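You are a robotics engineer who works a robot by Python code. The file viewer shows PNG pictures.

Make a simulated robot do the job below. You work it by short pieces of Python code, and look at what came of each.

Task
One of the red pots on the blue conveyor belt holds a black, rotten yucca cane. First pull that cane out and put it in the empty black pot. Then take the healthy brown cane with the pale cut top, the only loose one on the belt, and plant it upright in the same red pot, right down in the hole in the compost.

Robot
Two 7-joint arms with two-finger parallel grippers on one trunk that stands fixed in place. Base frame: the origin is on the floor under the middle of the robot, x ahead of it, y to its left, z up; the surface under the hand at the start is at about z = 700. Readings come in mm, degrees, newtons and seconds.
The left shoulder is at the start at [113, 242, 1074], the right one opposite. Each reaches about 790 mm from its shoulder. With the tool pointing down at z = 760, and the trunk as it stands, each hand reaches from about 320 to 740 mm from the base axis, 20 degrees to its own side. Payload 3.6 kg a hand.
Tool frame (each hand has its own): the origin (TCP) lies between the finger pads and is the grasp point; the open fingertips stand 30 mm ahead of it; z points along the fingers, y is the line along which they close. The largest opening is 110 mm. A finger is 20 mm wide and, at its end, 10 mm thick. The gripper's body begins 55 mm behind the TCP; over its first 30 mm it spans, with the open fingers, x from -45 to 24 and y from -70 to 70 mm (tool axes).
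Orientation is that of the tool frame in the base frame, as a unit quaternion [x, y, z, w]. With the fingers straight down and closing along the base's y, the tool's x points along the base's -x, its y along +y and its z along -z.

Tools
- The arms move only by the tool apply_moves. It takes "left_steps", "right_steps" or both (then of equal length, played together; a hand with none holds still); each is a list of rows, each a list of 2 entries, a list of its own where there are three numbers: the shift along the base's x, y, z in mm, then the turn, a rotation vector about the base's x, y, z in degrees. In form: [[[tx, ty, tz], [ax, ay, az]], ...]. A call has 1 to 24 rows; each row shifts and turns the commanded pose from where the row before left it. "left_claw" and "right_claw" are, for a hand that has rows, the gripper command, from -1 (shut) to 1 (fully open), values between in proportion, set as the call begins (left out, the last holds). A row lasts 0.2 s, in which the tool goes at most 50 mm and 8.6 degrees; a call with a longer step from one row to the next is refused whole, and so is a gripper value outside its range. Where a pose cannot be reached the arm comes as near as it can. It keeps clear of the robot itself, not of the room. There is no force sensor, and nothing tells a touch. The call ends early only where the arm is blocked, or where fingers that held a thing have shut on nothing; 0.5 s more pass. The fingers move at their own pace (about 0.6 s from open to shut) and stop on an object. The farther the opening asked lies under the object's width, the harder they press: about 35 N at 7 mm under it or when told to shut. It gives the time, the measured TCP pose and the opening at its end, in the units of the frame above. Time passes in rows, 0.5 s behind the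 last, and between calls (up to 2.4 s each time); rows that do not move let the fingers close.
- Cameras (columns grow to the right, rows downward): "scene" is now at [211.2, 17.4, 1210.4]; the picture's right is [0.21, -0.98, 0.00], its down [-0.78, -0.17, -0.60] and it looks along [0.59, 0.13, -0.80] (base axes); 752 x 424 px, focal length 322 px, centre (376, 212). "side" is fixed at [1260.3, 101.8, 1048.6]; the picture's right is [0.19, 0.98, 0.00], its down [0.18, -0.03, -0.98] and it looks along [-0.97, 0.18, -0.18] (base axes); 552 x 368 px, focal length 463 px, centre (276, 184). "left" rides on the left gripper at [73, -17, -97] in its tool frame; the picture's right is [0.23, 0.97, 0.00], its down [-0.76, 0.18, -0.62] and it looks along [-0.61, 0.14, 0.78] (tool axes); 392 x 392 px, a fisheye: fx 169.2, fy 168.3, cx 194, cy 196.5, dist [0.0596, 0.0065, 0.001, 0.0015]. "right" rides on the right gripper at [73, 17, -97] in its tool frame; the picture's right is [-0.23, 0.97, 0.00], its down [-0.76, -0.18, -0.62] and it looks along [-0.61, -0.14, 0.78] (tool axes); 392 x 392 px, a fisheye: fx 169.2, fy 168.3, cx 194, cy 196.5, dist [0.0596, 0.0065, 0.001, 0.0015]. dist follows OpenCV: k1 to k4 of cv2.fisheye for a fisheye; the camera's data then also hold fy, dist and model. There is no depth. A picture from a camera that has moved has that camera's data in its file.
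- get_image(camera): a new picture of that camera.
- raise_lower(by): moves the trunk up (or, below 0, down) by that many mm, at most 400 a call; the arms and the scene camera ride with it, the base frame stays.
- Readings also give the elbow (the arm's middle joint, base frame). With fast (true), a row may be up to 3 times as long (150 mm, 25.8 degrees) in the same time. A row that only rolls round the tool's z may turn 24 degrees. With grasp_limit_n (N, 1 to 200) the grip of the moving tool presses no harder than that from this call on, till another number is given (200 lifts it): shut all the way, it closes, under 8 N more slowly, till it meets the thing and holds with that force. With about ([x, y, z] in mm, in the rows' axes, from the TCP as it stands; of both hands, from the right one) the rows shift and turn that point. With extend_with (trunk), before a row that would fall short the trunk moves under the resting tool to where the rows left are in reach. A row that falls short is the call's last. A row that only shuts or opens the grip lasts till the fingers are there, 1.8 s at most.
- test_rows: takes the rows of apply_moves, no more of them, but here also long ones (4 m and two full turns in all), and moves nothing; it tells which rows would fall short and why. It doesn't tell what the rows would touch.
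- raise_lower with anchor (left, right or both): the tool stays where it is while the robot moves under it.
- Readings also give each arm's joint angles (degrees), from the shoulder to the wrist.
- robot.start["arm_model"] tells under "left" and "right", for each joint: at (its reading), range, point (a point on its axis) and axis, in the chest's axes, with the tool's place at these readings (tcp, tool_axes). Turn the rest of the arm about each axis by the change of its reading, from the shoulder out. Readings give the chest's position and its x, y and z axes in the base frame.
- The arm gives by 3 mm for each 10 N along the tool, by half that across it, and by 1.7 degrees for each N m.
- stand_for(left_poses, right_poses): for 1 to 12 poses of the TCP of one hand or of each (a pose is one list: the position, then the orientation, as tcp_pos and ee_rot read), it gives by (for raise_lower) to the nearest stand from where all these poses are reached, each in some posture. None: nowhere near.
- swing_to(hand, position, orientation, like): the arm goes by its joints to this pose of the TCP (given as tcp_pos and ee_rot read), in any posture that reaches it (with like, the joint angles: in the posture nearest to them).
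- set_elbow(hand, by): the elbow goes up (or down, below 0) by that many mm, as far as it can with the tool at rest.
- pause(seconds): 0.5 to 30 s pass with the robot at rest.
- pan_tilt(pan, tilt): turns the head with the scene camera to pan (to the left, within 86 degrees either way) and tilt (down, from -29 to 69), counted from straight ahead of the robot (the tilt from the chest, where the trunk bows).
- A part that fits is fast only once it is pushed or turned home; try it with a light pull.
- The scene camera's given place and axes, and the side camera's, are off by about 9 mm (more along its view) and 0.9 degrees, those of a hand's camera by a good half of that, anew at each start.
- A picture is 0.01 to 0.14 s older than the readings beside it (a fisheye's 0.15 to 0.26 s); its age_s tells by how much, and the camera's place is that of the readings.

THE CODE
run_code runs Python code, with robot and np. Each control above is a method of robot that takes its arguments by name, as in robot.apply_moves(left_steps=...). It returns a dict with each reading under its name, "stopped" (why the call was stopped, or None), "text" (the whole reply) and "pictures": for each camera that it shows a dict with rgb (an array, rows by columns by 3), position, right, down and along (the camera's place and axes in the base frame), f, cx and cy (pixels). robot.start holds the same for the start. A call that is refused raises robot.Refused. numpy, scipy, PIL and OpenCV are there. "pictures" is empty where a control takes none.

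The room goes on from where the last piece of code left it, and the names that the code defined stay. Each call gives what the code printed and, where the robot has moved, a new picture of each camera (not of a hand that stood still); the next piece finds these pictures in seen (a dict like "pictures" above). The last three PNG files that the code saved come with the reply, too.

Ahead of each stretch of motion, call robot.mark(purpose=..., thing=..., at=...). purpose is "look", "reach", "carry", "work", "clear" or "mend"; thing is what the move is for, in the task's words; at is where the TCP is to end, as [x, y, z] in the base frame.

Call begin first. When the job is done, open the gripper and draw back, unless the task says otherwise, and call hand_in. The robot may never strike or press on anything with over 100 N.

Request:
begin()

```text
The code runs in /workdir/runs/start0.
clock: 0.0
left_tcp_pos: [423.9, 380.9, 1027.6]
left_ee_rot: [0.0, 1.0, 0.0, 0.0]
left_width: 110.1
left_joint angles: [118.9, 76.5, -77.2, 115.6, 163.9, -146.3, 101.3]
left_elbow: [209.0, 541.3, 1101.8]
right_tcp_pos: [408.8, -47.5, 1106.6]
right_ee_rot: [0.0, 1.0, 0.0, 0.0]
right_width: 110.0
right_joint angles: [140.0, 21.3, -87.5, 103.3, -95.0, 119.1, -135.5]
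right_elbow: [359.8, -324.8, 1249.8]
trunk travel left (down, up): [-192.0, 571.0]
chest position: [93.7, 0.7, 1079.3]
chest axes: [[0.9653, 0.0, -0.261], [0.0, 1.0, -0.0002], [0.261, 0.0002, 0.9653]]
head pan, tilt: [12.1, 53.2]
at 0 s; pictures: scene, right, left, side
```

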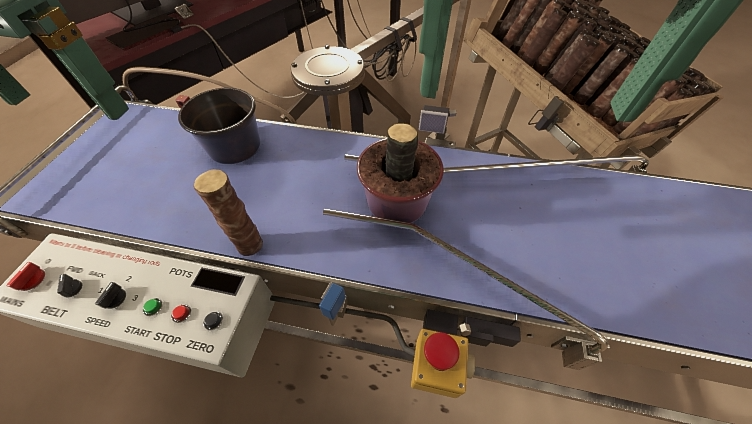

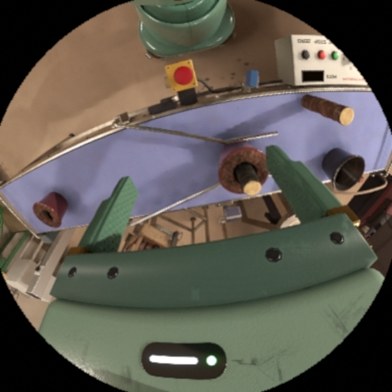

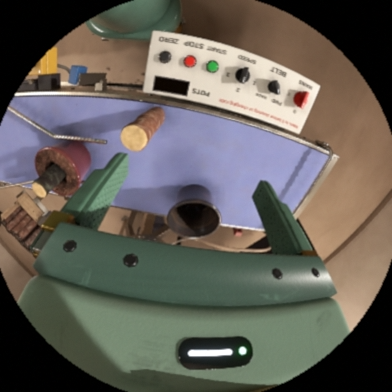

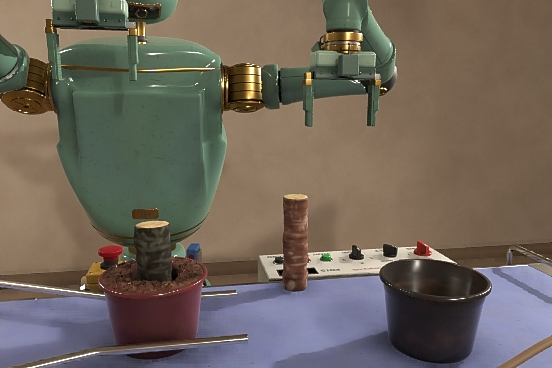

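```python
from PIL import Image
import cv2
S=robot.start
print(S.keys())
P=S['pictures']
for k,v in P.items():
    print(k,{a:b for a,b in v.items() if a!='rgb'})
def crop(p,box,s,name):
    im=Image.fromarray(p['rgb']).crop(box)
    im=im.resize((im.width*s,im.height*s),Image.BICUBIC); im.save(name)
crop(P['scene'],(160,70,480,270),4,'a.png')
crop(P['side'],(80,170,320,368),5,'b.png')
crop(P['right'],(0,70,392,270),4,'c.png')
print(S['arm_model'])
```

```text
dict_keys(['stopped', 'text', 'clock', 'left_tcp_pos', 'left_ee_rot', 'left_width', 'left_joint angles', 'left_elbow', 'right_tcp_pos', 'right_ee_rot', 'right_width', 'right_joint angles', 'right_elbow', 'trunk travel left (down, up)', 'chest position', 'chest axes', 'head pan, tilt', 'pictures', 'arm_model'])
scene {'position': array([ 211.2,   17.4, 1210.4]), 'right': array([ 0.2103, -0.9776,  0.    ]), 'down': array([-0.783 , -0.1685, -0.5988]), 'along': array([ 0.5854,  0.1259, -0.8009]), 'f': 322.1, 'cx': 376.0, 'cy': 212.0, 'age_s': 0.017}
right {'position': array([ 334.9,  -31. , 1204. ]), 'right': array([ 2.241e-01,  9.745e-01, -8.000e-04]), 'down': array([ 0.7629, -0.1749,  0.6225]), 'along': array([ 0.6065, -0.1401, -0.7826]), 'f': 169.2, 'cx': 194.0, 'cy': 196.5, 'fy': 168.3, 'dist': array([0.0596, 0.0065, 0.001 , 0.0015]), 'model': 'fisheye', 'age_s': 0.229}
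left {'position': array([ 351.6,  363.3, 1125.7]), 'right': array([-2.260e-01,  9.742e-01,  6.000e-04]), 'down': array([0.7622, 0.1765, 0.6228]), 'along': array([ 0.6066,  0.1413, -0.7824]), 'f': 169.2, 'cx': 194.0, 'cy': 196.5, 'fy': 168.3, 'dist': array([0.0596, 0.0065, 0.001 , 0.0015]), 'model': 'fisheye', 'age_s': 0.222}
side {'position': array([1260.3,  101.8, 1048.6]), 'right': array([0.1855, 0.9826, 0.    ]), 'down': array([ 0.1756, -0.0332, -0.9839]), 'along': array([-0.9668,  0.1825, -0.1787]), 'f': 463.3, 'cx': 276.0, 'cy': 184.0, 'age_s': 0.041}
{'left': {'at': [118.88, 76.49, -77.18, 115.57, 163.86, -146.33, 101.25], 'range': [[-66.0, 170.0], [-23.0, 147.0], [-147.0, 147.0], [2.0, 144.0], [-164.0, 164.0], [-164.0, 164.0], [-172.0, 172.0]], 'point': [[19.3, 173.5, 0.2], [19.3, 241.5, 0.2], [38.4, 332.6, 10.8], [104.2, 538.3, 54.5], [170.6, 503.4, 115.4], [281.0, 380.9, 221.2], [295.3, 380.9, 168.1]], 'axis': [[0.0, -1.0, -0.0002], [-0.4835, -0.0002, 0.8753], [-0.2044, -0.9723, -0.1131], [0.6603, -0.0517, -0.7492], [-0.5636, 0.6252, -0.5399], [-0.9506, 0.1683, 0.2608], [-0.2613, 0.0, 0.9653]], 'slides': [False, False, False, False, False, False, False], 'tcp': [330.6, 380.9, 37.8], 'tool_axes': [[-0.9653, -0.0008, -0.2613], [-0.0008, 1.0, -0.0002], [0.2613, 0.0, -0.9653]]}, 'right': {'at': [140.0, 21.32, -87.48, 103.35, -94.98, 119.07, -135.53], 'range': [[-66.0, 170.0], [-23.0, 147.0], [-147.0, 147.0], [2.0, 144.0], [-164.0, 164.0], [-164.0, 164.0], [-172.0, 172.0]], 'point': [[19.3, -173.8, 0.1], [19.3, -241.9, 0.1], [75.3, -275.9, 66.9], [211.8, -328.2, 231.8], [235.3, -241.0, 266.4], [246.3, -47.3, 292.6], [260.6, -47.3, 239.5]], 'axis': [[0.0, -1.0, -0.0002], [0.7664, 0.0001, -0.6424], [0.5984, -0.3636, 0.7139], [-0.7759, -0.0411, 0.6295], [0.056, 0.9895,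 0.1336], [-0.4556, 0.6178, -0.6408], [0.2605, 0.0002, -0.9655]], 'slides': [False, False, False, False, False, False, False], 'tcp': [295.8, -47.2, 109.1], 'tool_axes': [[-0.9655, -0.0004, -0.2605], [-0.0004, 1.0, 0.0001], [0.2605, 0.0002, -0.9655]]}}
at 0 s; pictures: a.png, b.png, c.png
```

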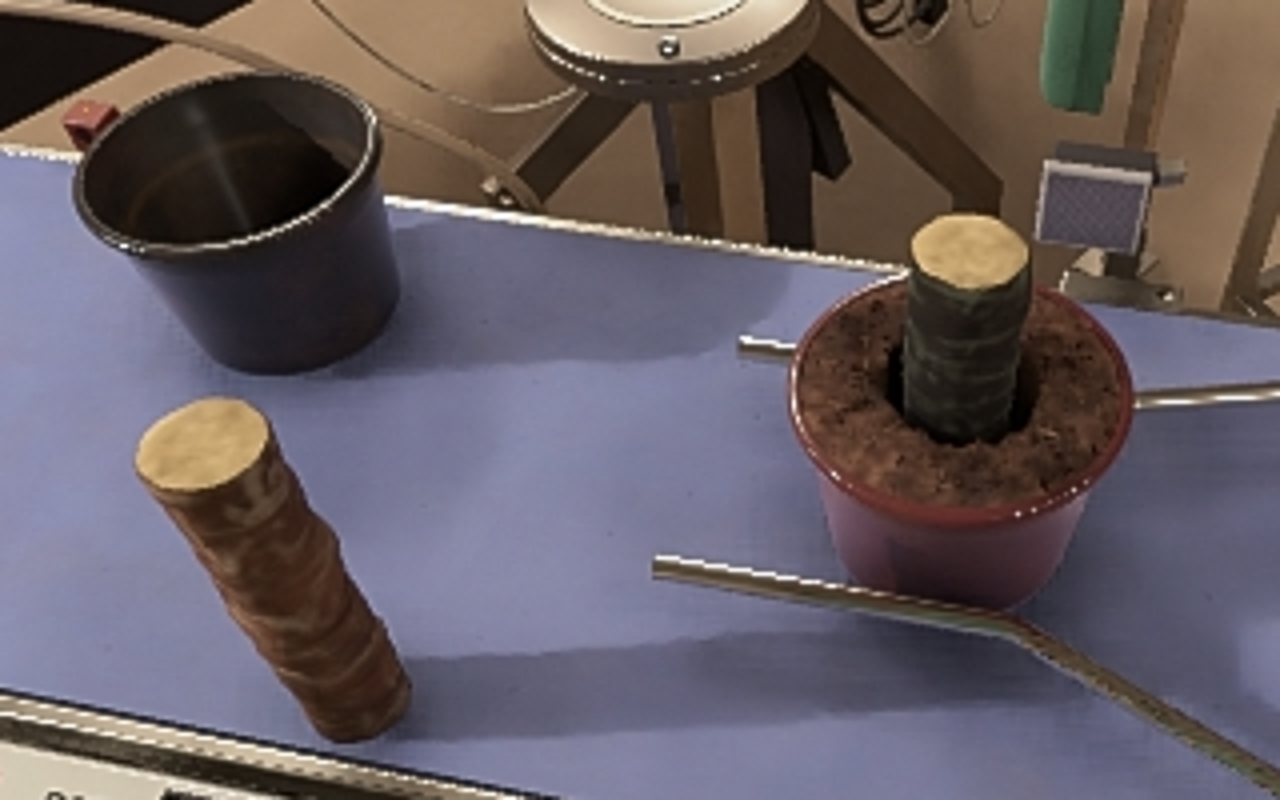

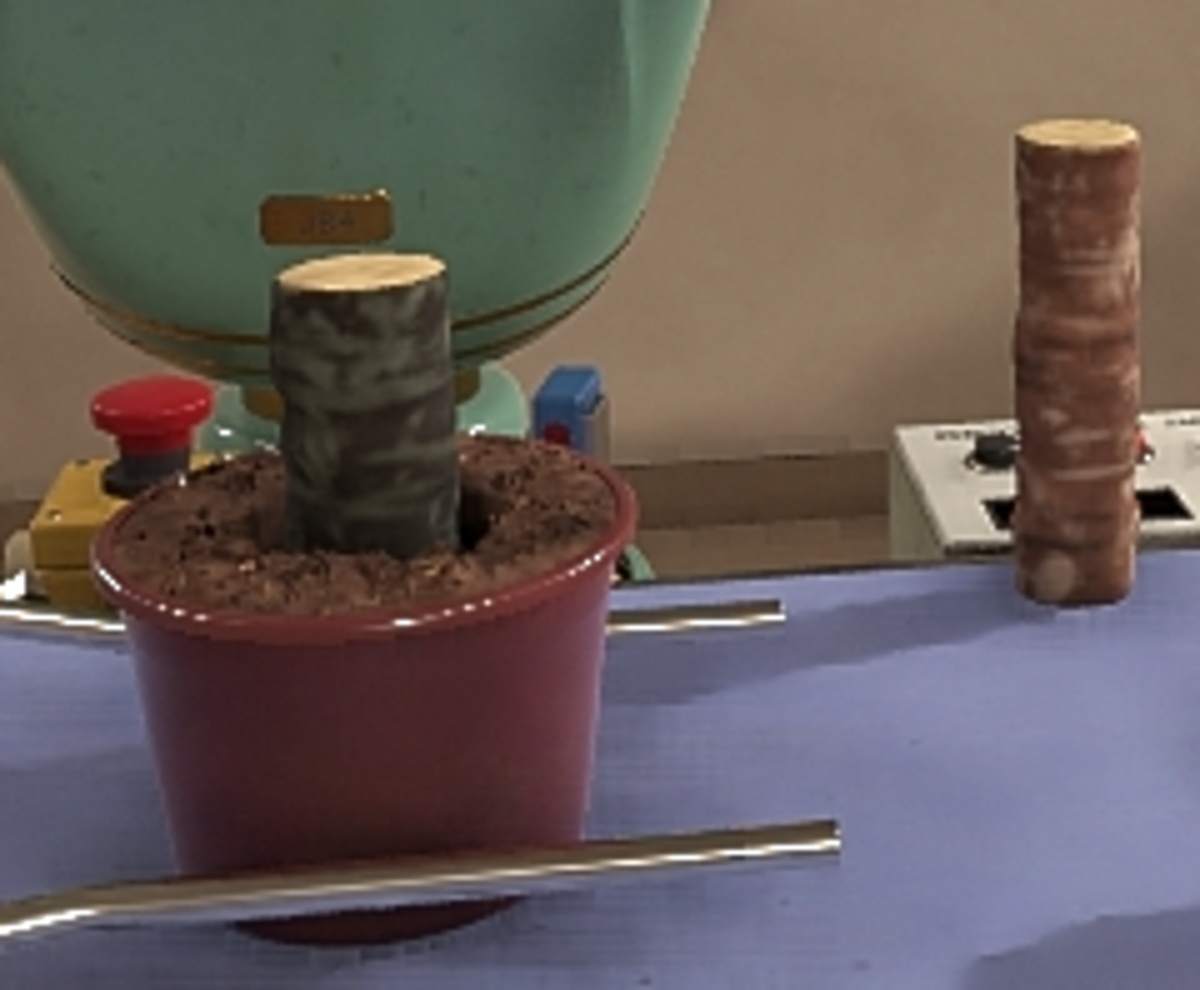

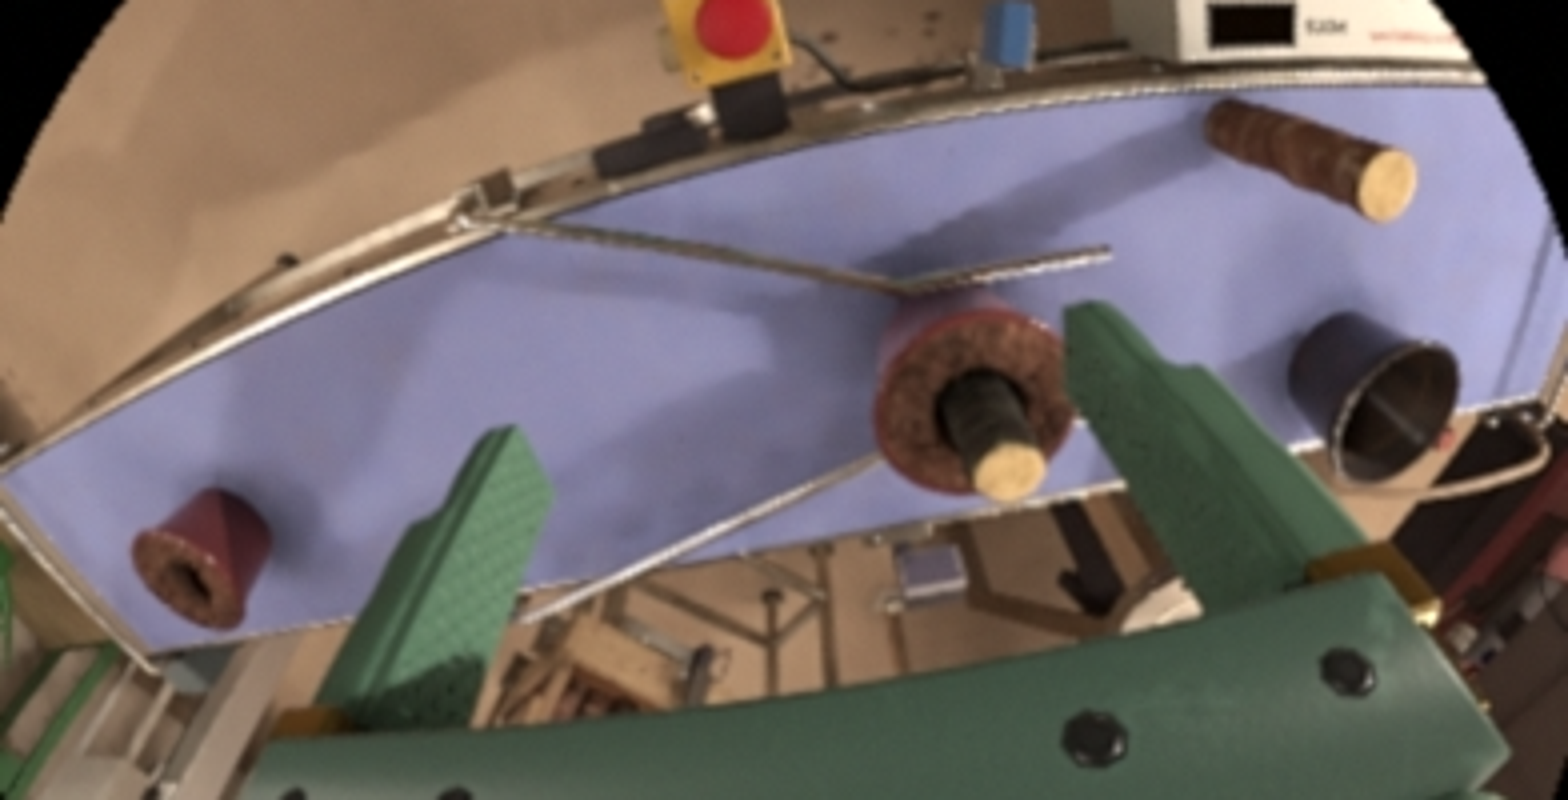

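```python
def ray(p,u,v):
    if p.get('model')=='fisheye':
        K=np.array([[p['f'],0,p['cx']],[0,p['fy'],p['cy']],[0,0,1.]])
        x=(u-p['cx'])/p['f'];y=(v-p['cy'])/p['fy'];td=np.hypot(x,y);t=td
        k=p['dist']
        for i in range(20):
            t-= (t*(1+k[0]*t**2+k[1]*t**4+k[2]*t**6+k[3]*t**8)-td)/(1+3*k[0]*t**2+5*k[1]*t**4+7*k[2]*t**6+9*k[3]*t**8)
        c=np.array([np.sin(t)*x/td,np.sin(t)*y/td,np.cos(t)])
    else:
        c=np.array([(u-p['cx'])/p['f'],(v-p['cy'])/p['f'],1])
    d=c[0]*p['right']+c[1]*p['down']+c[2]*p['along']
    return np.array(p['position'],float),d/np.linalg.norm(d)
def proj(p,X):
    X=np.atleast_2d(X)-p['position']
    x,y,z=X@p['right'],X@p['down'],X@p['along']
    if p.get('model')=='fisheye':
        r=np.hypot(x,y);t=np.arctan2(r,z);k=p['dist']
        td=t*(1+k[0]*t**2+k[1]*t**4+k[2]*t**6+k[3]*t**8)
        return np.c_[p['cx']+p['f']*td*x/r,p['cy']+p['fy']*td*y/r]
    return np.c_[p['cx']+p['f']*x/z,p['cy']+p['f']*y/z]
def tri(obs):
    A=np.zeros((3,3));b=np.zeros(3);R=[ray(*o) for o in obs]
    for o,d in R:
        M=np.eye(3)-np.outer(d,d);A+=M;b+=M@o
    X=np.linalg.solve(A,b)
    return X.round(1),[round(float(np.linalg.norm(np.cross(X-o,d))),1) for o,d in R]
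def onz(p,u,v,z):
    o,d=ray(p,u,v);return (o+d*(z-o[2])/d[2]).round(1)
from scipy import ndimage as ndi
def pale(p,seed,r=25):
    im=p['rgb'].astype(float);u,v=int(seed[0]),int(seed[1])
    c=np.median(im[v-1:v+2,u-2:u+3].reshape(-1,3),0)
    m=(np.linalg.norm(im-c,axis=2)<55)
    l,n=ndi.label(m);m=ndi.binary_fill_holes(l==l[v,u])
    yy,xx=np.nonzero(m);return xx.mean(),yy.mean(),m.sum(),(xx.min(),xx.max(),yy.min(),yy.max())
for nm,sd in dict(rot=dict(scene=(402,133),side=(152,224),right=(252,187),left=(39,189)),good=dict(scene=(211,181),side=(295,196),right=(346,116),left=(134,136))).items():
    ob=[]
    for k,s in sd.items():
        r=pale(P[k],s);print(nm,k,r);ob.append((P[k],r[0],r[1]))
    print(tri(ob),tri(ob[:2]),tri(ob[2:]))
crop(P['left'],(0,70,280,270),5,'a.png')
crop(P['side'],(352,220,552,368),5,'b.png')
```

```text
rot scene (np.float64(401.8273195876289), np.float64(132.43041237113403), np.int64(388), (np.int64(388), np.int64(416), np.int64(124), np.int64(141)))
rot side (np.float64(151.48101265822785), np.float64(223.81012658227849), np.int64(158), (np.int64(136), np.int64(166), np.int64(221), np.int64(227)))
rot right (np.float64(252.6216216216216), np.float64(188.32972972972973), np.int64(185), (np.int64(244), np.int64(261), np.int64(182), np.int64(195)))
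rot left (np.float64(38.41269841269841), np.float64(189.73015873015873), np.int64(126), (np.int64(32), np.int64(45), np.int64(183), np.int64(196)))
(array([602.3,  54.6, 879.8]), [10.3, 9.1, 7.6, 2.2]) (array([615. ,  55. , 879.4]), [7.6, 7.6]) (array([596.4,  56.4, 881.9]), [3.9, 3.9])
good scene (np.float64(210.2140221402214), np.float64(180.67158671586716), np.int64(542), (np.int64(194), np.int64(226), np.int64(170), np.int64(191)))
good side (np.float64(295.1041666666667), np.float64(196.0625), np.int64(96), (np.int64(284), np.int64(306), np.int64(194), np.int64(198)))
good right (np.float64(346.683615819209), np.float64(115.89265536723164), np.int64(177), (np.int64(340), np.int64(353), np.int64(108), np.int64(124)))
good left (np.float64(133.6685606060606), np.float64(137.83522727272728), np.int64(528), (np.int64(121), np.int64(147), np.int64(126), np.int64(150)))
(array([445.9, 294. , 881.5]), [9.2, 7.7, 9.4, 4.0]) (array([453.3, 294.9, 880.5]), [7.0, 7.0]) (array([441.6, 293. , 885. ]), [6.2, 6.2])
at 0 s; pictures: a.png, b.png
```

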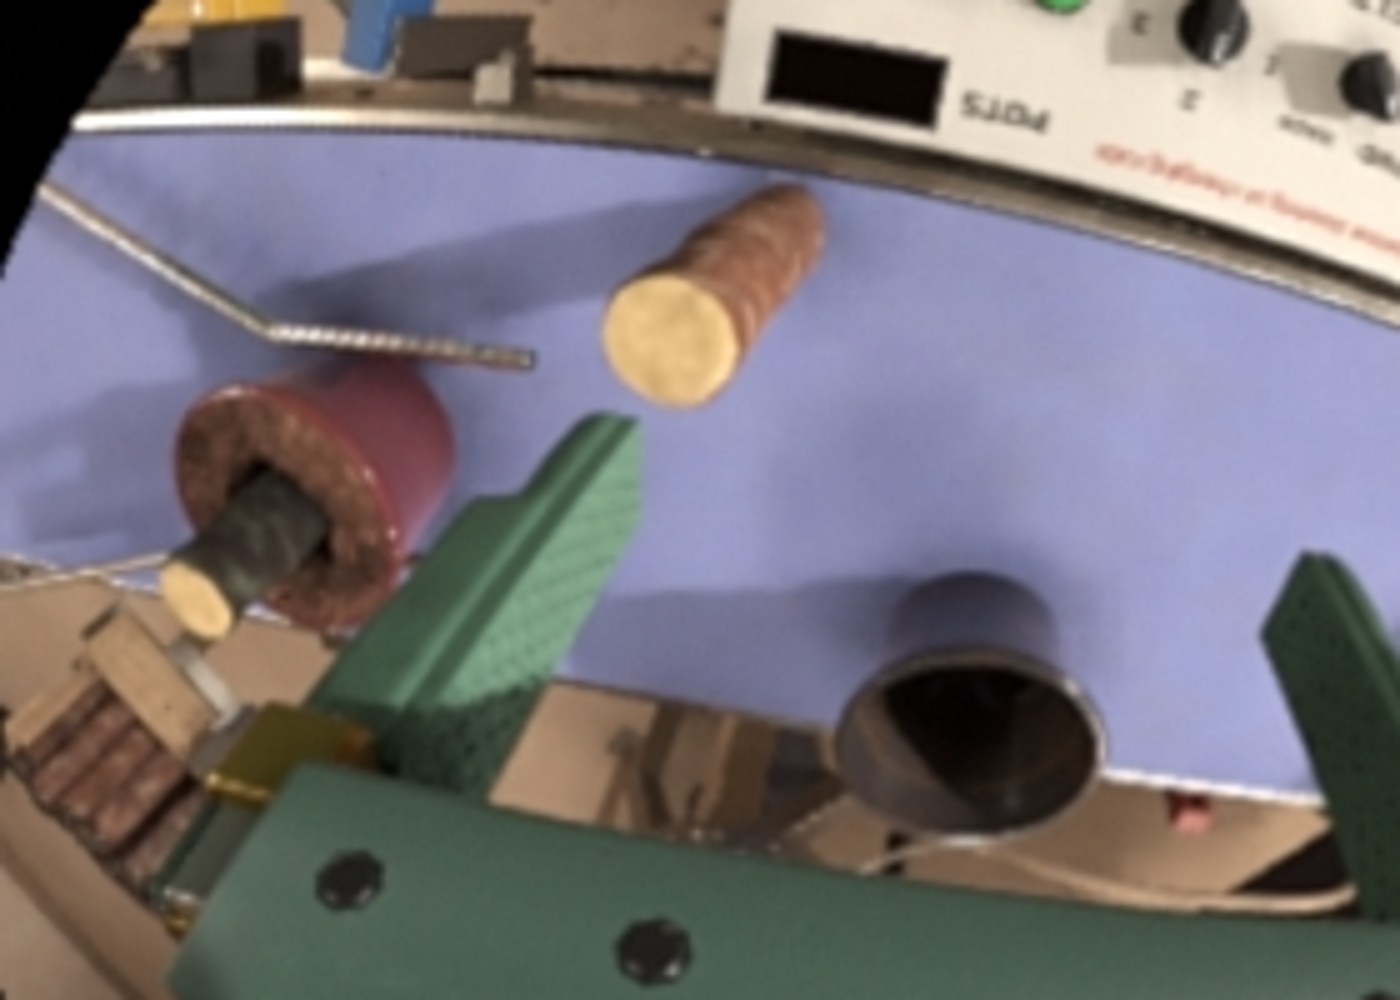

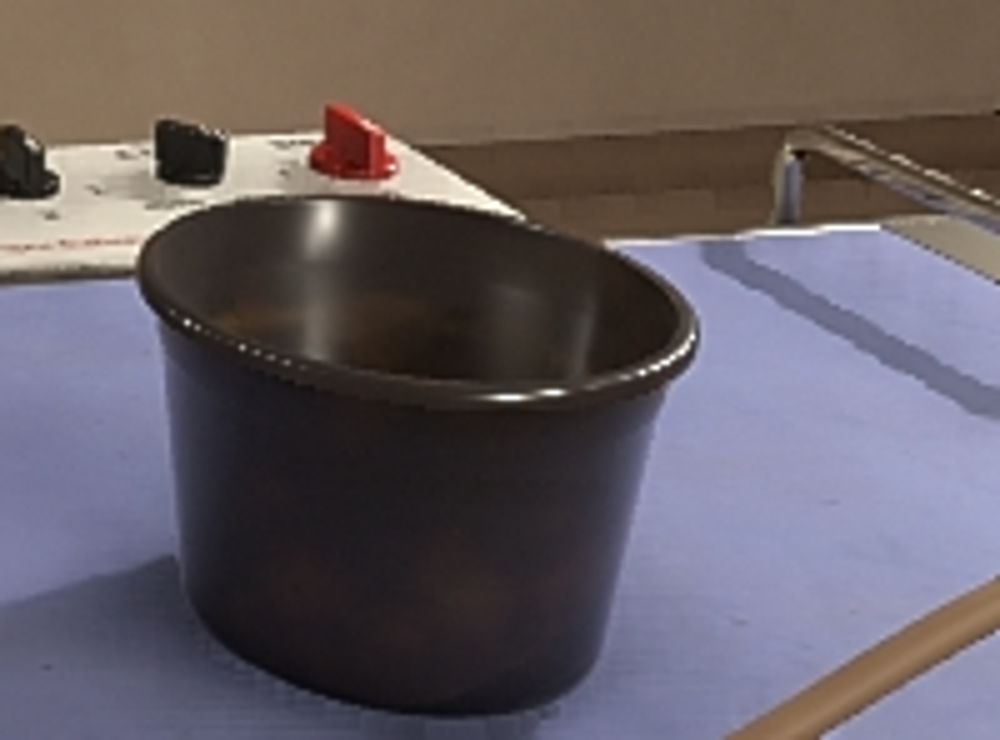

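```python
def gcrop(p,box,s,name,pts=None,step=10):
    im=cv2.resize(np.ascontiguousarray(p['rgb'][box[1]:box[3],box[0]:box[2]]),None,fx=s,fy=s,interpolation=cv2.INTER_CUBIC)
    if pts is not None:
        for u,v in pts:
            cv2.circle(im,(int(round((u-box[0])*s)),int(round((v-box[1])*s))),2,(0,255,255),-1)
    Image.fromarray(im).save(name)
from scipy.spatial.transform import Rotation as Ro
def tips(pos,q,w):
    R=Ro.from_quat(q)
    return np.array(pos)+R.apply([[x,s*(w/2+t),30] for s in(-1,1) for x in(-10,10) for t in(0,10)])
T=np.vstack([tips(S['left_tcp_pos'],S['left_ee_rot'],110),tips(S['right_tcp_pos'],S['right_ee_rot'],110)])
gcrop(P['side'],(30,30,400,140),4,'a.png',proj(P['side'],T))
gcrop(P['scene'],(0,0,752,424),2,'b.png',proj(P['scene'],T))
gcrop(P['left'],(0,0,392,300),4,'c.png',proj(P['left'],T))
```

```text
at 0 s; pictures: a.png, b.png, c.png
```

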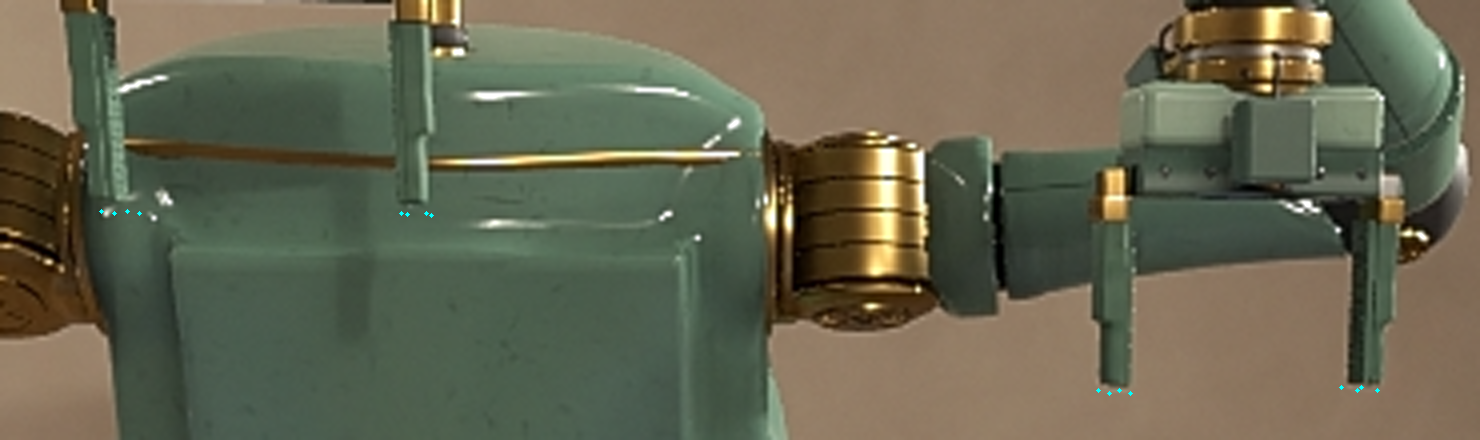

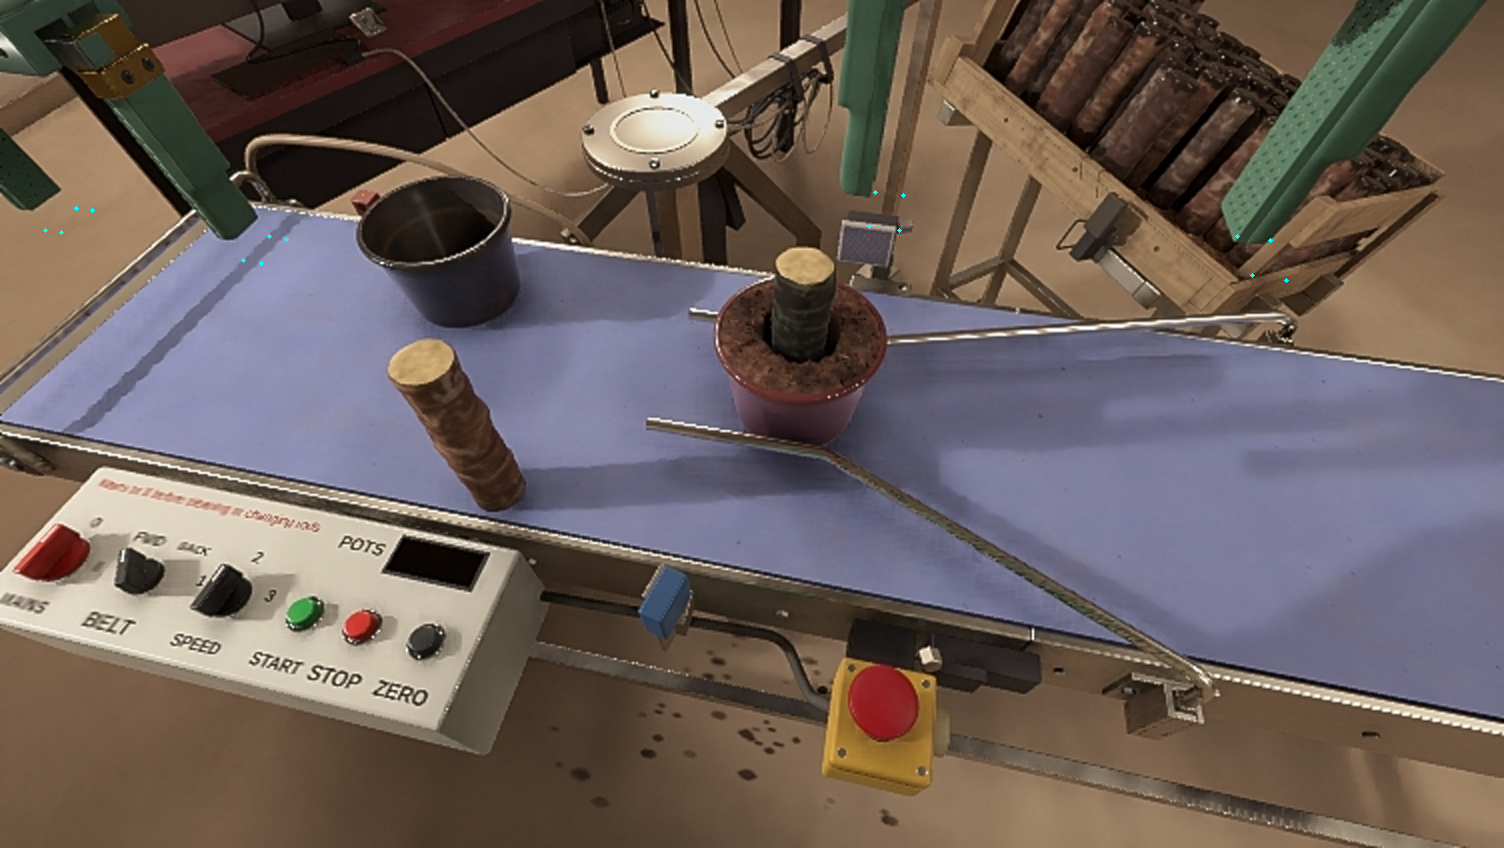

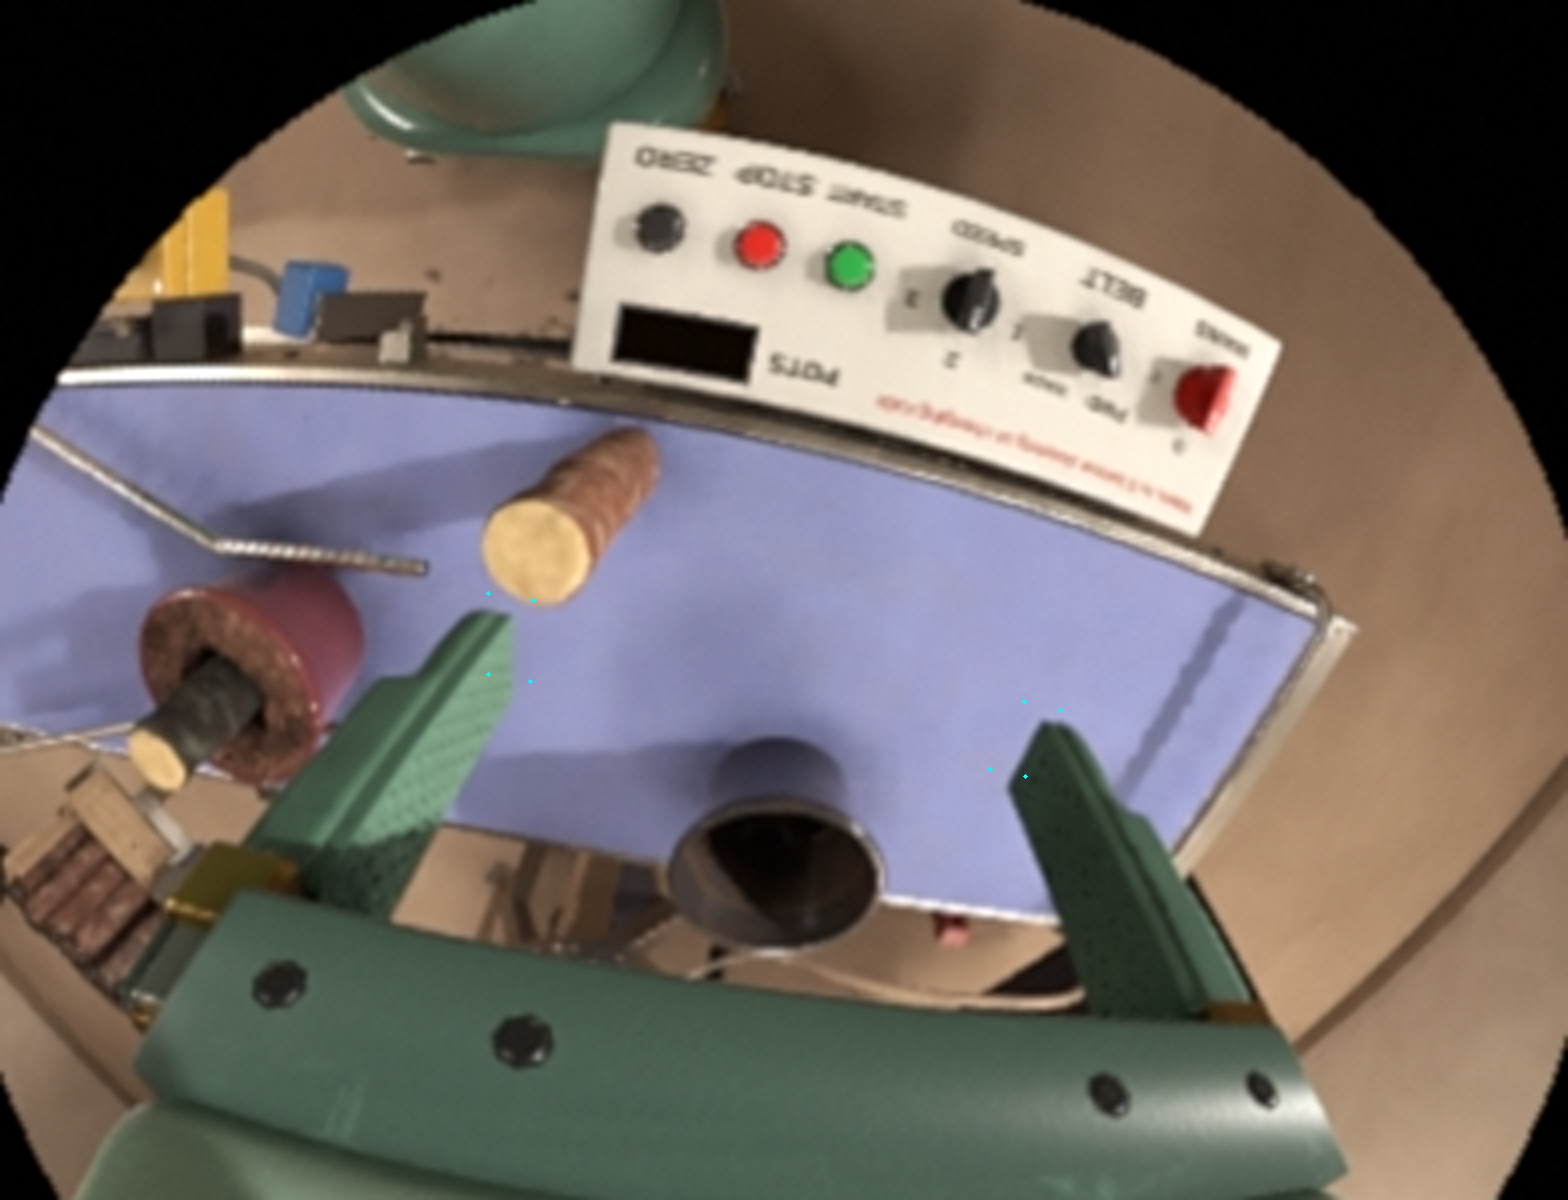

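```python
gcrop(P['right'],(92,20,392,230),5,'a.png',proj(P['right'],T))
gcrop(P['scene'],(0,220,360,400),4,'b.png')
gcrop(P['side'],(240,180,460,310),6,'c.png')
```

```text
at 0 s; pictures: a.png, b.png, c.png
```

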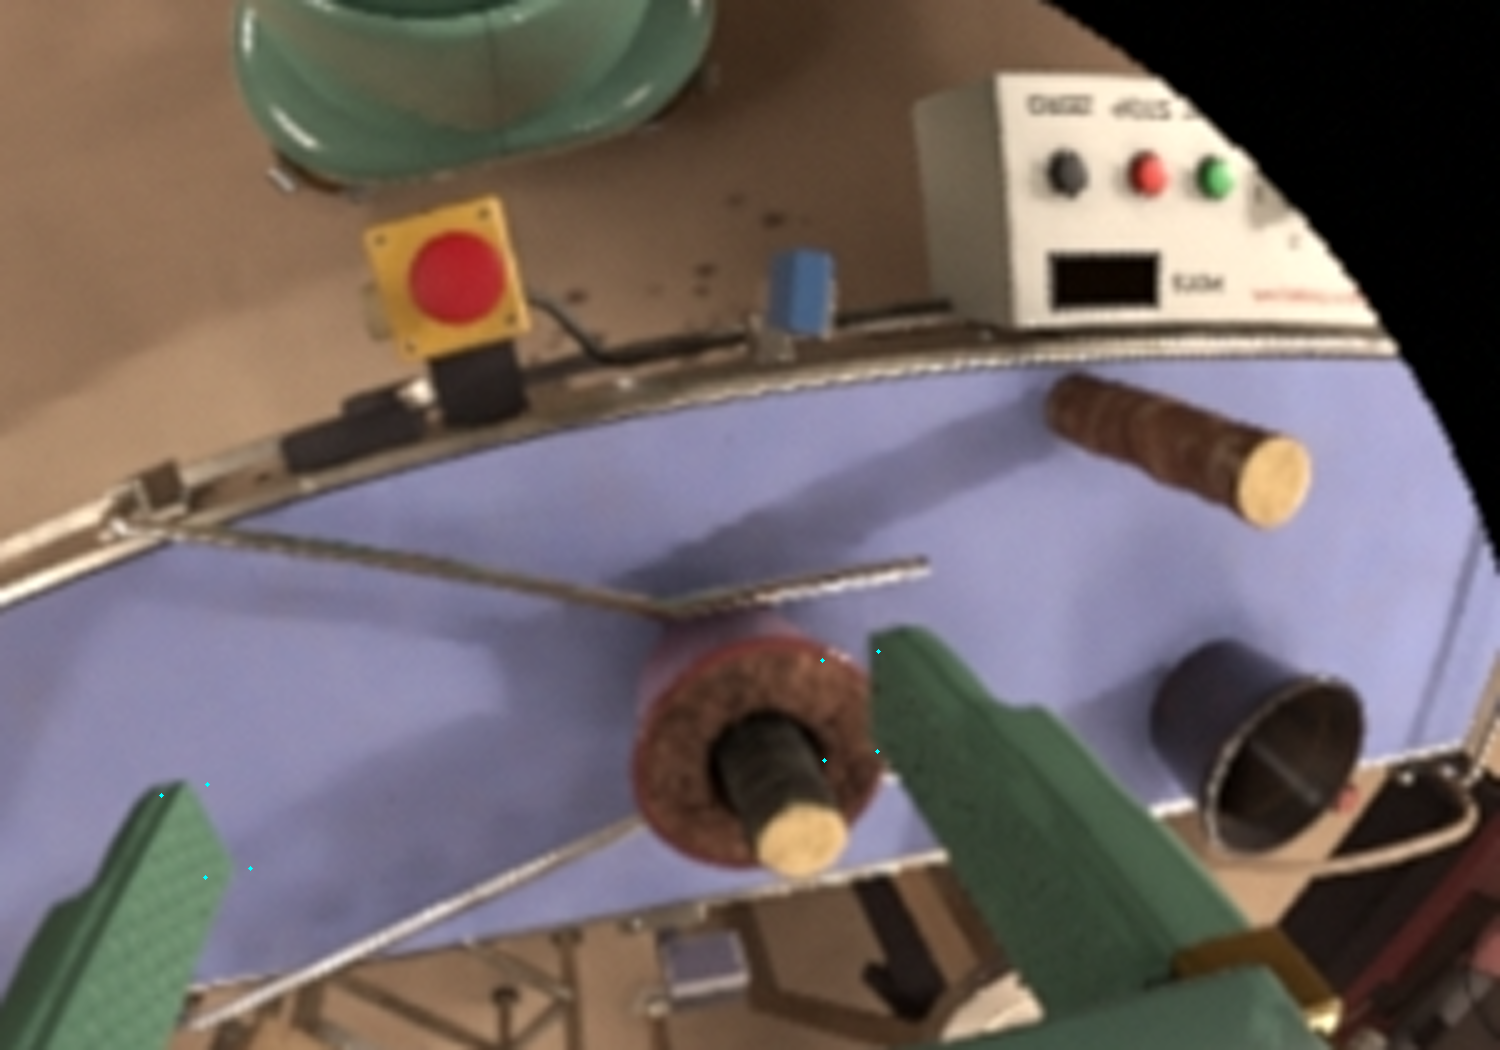

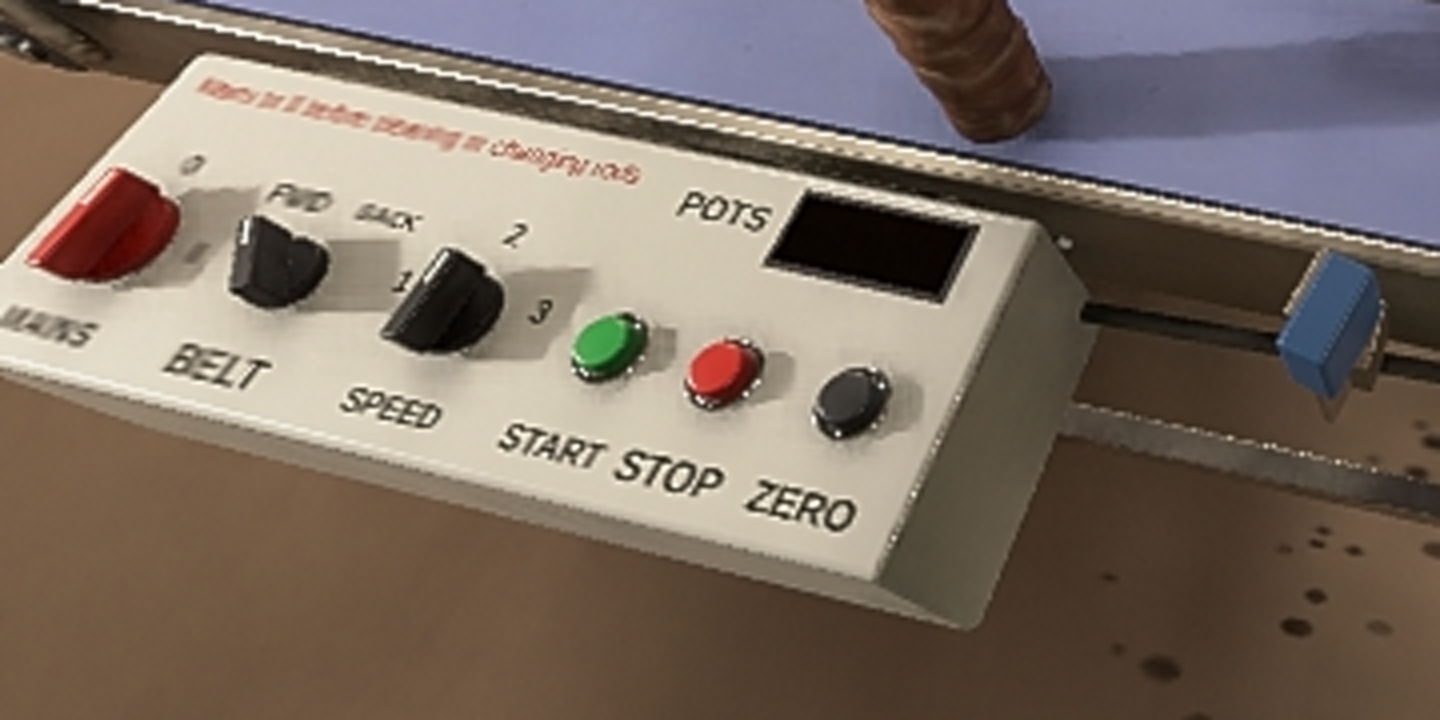

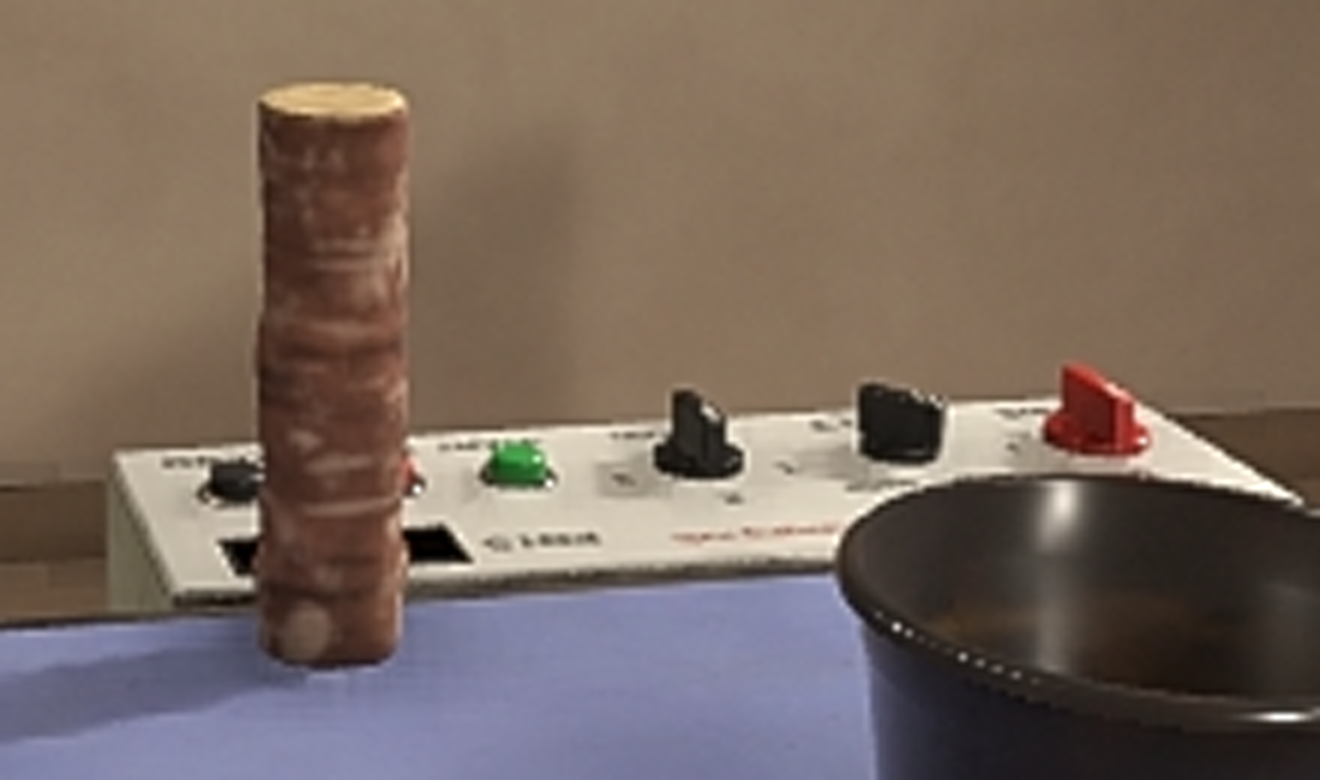

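```python
from scipy.optimize import least_squares
def c_(x,y,s,ox=0,oy=0): return (ox+x/s,oy+y/s)
L_=lambda x,y:c_(x,y,4); R_=lambda x,y:c_(x,y,5,92,20); S2=lambda x,y:c_(x,y,2); S4=lambda x,y:c_(x,y,4,0,220); D6=lambda x,y:c_(x,y,6,240,180); D5=lambda x,y:c_(x,y,5,80,170); D4=lambda x,y:c_(x,y,4,30,30)
SA=lambda x,y:c_(x,y,4,160,70); L5=lambda x,y:c_(x,y,5,0,70); DB=lambda x,y:c_(x,y,5,352,220)
PIC={k:(k,P[k]) for k in P}
LM=dict(
 rot=dict(scene=(402.3,132.9),side=(152,224.4),right=(252.2,187.9),left=(39.2,190.2)),
 good=dict(scene=(210.7,181.2),side=(295.6,196.7),right=(347,116.3),left=(134.2,138.3)),
 rodn=dict(scene=SA(654,567),side=D5(785,611),right=R_(930,567),left=L_(428,568)),
 rodf=dict(scene=SA(739,346),side=D5(840,840)),
 green=dict(scene=S4(602,346),side=D6(517,452),right=R_(1217,177),left=L_(850,266)),
 red=dict(scene=S4(716,371),right=R_(1151,174),left=L_(760,245)),
 zero=dict(scene=S4(846,401),right=R_(1070,173),left=L_(660,228),side=D6(236,470)),
 d1=dict(scene=S4(808,190),right=R_(1158,307),left=L_(750,384),side=D6(472,561)),
 d2=dict(scene=S4(979,226),right=R_(1052,309),left=L_(613,360)),
 d3=dict(scene=S4(943,302),right=R_(1050,254),left=L_(620,304),side=D6(220,540)),
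 d4=dict(scene=S4(766,265),right=R_(1159,253),left=L_(759,325),side=D6(444,524)),
 pc=dict(scene=S4(876,578),right=R_(996,74),left=L_(611,123),side=D6(114,453)),
 pc2=dict(scene=S4(1037,221),right=R_(1015,326),left=L_(573,367)),
 pc3=dict(scene=S4(198,53),left=L_(1198,535)),
 es=dict(scene=S2(884,704),right=R_(457,277),side=D5(153,402)),
 s1=dict(scene=S2(842,752),right=R_(484,213)),
 s2=dict(scene=S2(922,771),right=R_(380,240)),
)
def tp(h,x,y,z=30): return np.array(S[h+'_tcp_pos'])+Ro.from_quat(S[h+'_ee_rot']).apply([x,y,z])
a=9
KN=[('left',L_(512,612),tp('left',-a,-55)),('left',L_(511,688),tp('left',a,-55)),('left',L_(1042,722),tp('left',-a,55)),('left',L_(1008,788),tp('left',a,55)),
('right',R_(185,781),tp('right',-a,-55)),('right',R_(232,866),tp('right',a,-55)),('right',R_(870,636),tp('right',-a,55)),('right',R_(874,735),tp('right',a,55)),
('scene',S2(856,194),tp('right',a,60)),('scene',S2(1236,243),tp('right',a,-55)),('scene',S2(1222,208),tp('right',-a,-55)),
('scene',S2(232,239),tp('left',a,-64)),('scene',S2(257,216),tp('left',-a,-64)),('scene',S2(30,210),tp('left',a,55)),('scene',S2(61,190),tp('left',-a,55)),
('side',D4(113,201),tp('right',0,-60)),('side',D4(413,203),tp('right',0,60)),('side',D4(1116,385),tp('left',0,-60)),('side',D4(1364,383),tp('left',0,60))]
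CN=['scene','side','left','right']
def adj(p,c):
    B=np.c_[p['right'],p['down'],p['along']]
    B2=B@Ro.from_rotvec(np.radians(c[3:6])).as_matrix()
    q=dict(p);q['position']=p['position']+B@c[:3];q['right'],q['down'],q['along']=B2.T
    return q
def BA():
    names=list(LM)
    x0=np.r_[np.zeros(24),np.concatenate([tri([(PIC[k][1],*uv) for k,uv in LM[n].items()])[0] for n in names])]
    def res(x,verbose=False):
        C={k:x[6*i:6*i+6] for i,k in enumerate(CN)}
        Q={k:adj(p,C[c]) for k,(c,p) in PIC.items()}
        r=[]
        for k in CN:
            s=1 if k in('scene','side') else .55
            r+=list(C[k]/(s*np.array([5,5,8,.55,.55,.55])))
        for i,n in enumerate(names):
            for k,uv in LM[n].items():
                e=proj(Q[k],x[24+3*i:27+3*i])[0]-uv;r+=list(e/.4)
                if verbose and np.abs(e).max()>.7:print(n,k,e.round(1))
        for k,uv,X in KN:
            e=proj(Q[k],X)[0]-uv; d=np.linalg.norm(X-Q[k]['position'])
            r+=list(e/np.hypot(.5,Q[k]['f']/d*1.0))
            if verbose:print('tip',k,e.round(1))
        return np.array(r)
    o=least_squares(res,x0,loss='soft_l1',f_scale=2);res(o.x,True)
    cov=np.linalg.inv(o.jac.T@o.jac);sd=np.sqrt(np.diag(cov))
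    C={k:o.x[6*i:6*i+6] for i,k in enumerate(CN)}
    X={n:o.x[24+3*i:27+3*i] for i,n in enumerate(names)}
    for k in C:print(k,C[k].round(2))
    for i,n in enumerate(names):print(n,X[n].round(1),sd[24+3*i:27+3*i].round(1))
    return C,X
C,X=BA()
Q={k:adj(P[k],C[k]) for k in P}
```

```text
tip left [ 1.1 20.4]
tip left [  1.6 -17.5]
tip left [-10.3  15.5]
tip left [  6.3 -16.7]
tip right [ 9.3 14.3]
tip right [ -8.8 -19.6]
tip right [-0.1 18.1]
tip right [ -1.  -22.1]
tip scene [1.2 0.7]
tip scene [-0.7 -0.2]
tip scene [ 0.2 -0.3]
tip scene [-0.   0.4]
tip scene [-0.7  1. ]
tip scene [ 1.  -0.3]
tip scene [-0.2 -0.4]
tip side [ 0.2 -0.4]
tip side [-0.3 -0.2]
tip side [-0.3 -0.4]
tip side [-0.4 -0.5]
scene [ 9.82  5.09  5.02 -0.8  -0.07  0.05]
side [ 3.89 -0.41  5.99 -0.24 -0.23 -0.19]
left [ 1.82 -4.17  7.3   0.16 -0.6   0.04]
right [-2.    1.7  15.86 -0.18 -0.05  0.46]
rot [603.4  50.  872.3] [1.7 0.7 1. ]
good [451.4 291.3 871.3] [1.1 0.6 0.8]
rodn [529.6 174.9 729.3] [1.6 0.7 1.2]
rodf [676.9 175.2 726.8] [2.1 1.  1.5]
green [311.6 394.  704.6] [1.5 1.2 1.5]
red [312.1 344.8 703.5] [1.5 1.3 1.9]
zero [312.2 289.  704.3] [1.5 1.  1.5]
d1 [392.  354.9 696.6] [1.5 1.  1.4]
d2 [391.5 274.6 698.7] [1.6 1.  2. ]
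d3 [358.4 274.3 697.4] [1.5 0.9 1.4]
d4 [357.5 353.9 697.2] [1.5 1.1 1.4]
pc [257.5 251.3 695.2] [1.6 1.  1.5]
pc2 [399.3 251.4 697.7] [1.6 1.  1.9]
pc3 [397.4 669.9 695.8] [1.9 5.3 4.4]
es [329.1 -56.1 748.8] [1.6 0.6 1.4]
s1 [300.3 -35.6 716.4] [1.8 0.8 5. ]
s2 [300.  -89.3 717.4] [1.9 1.2 5.2]
at 0 s; pictures: none, as the robot has not moved
```

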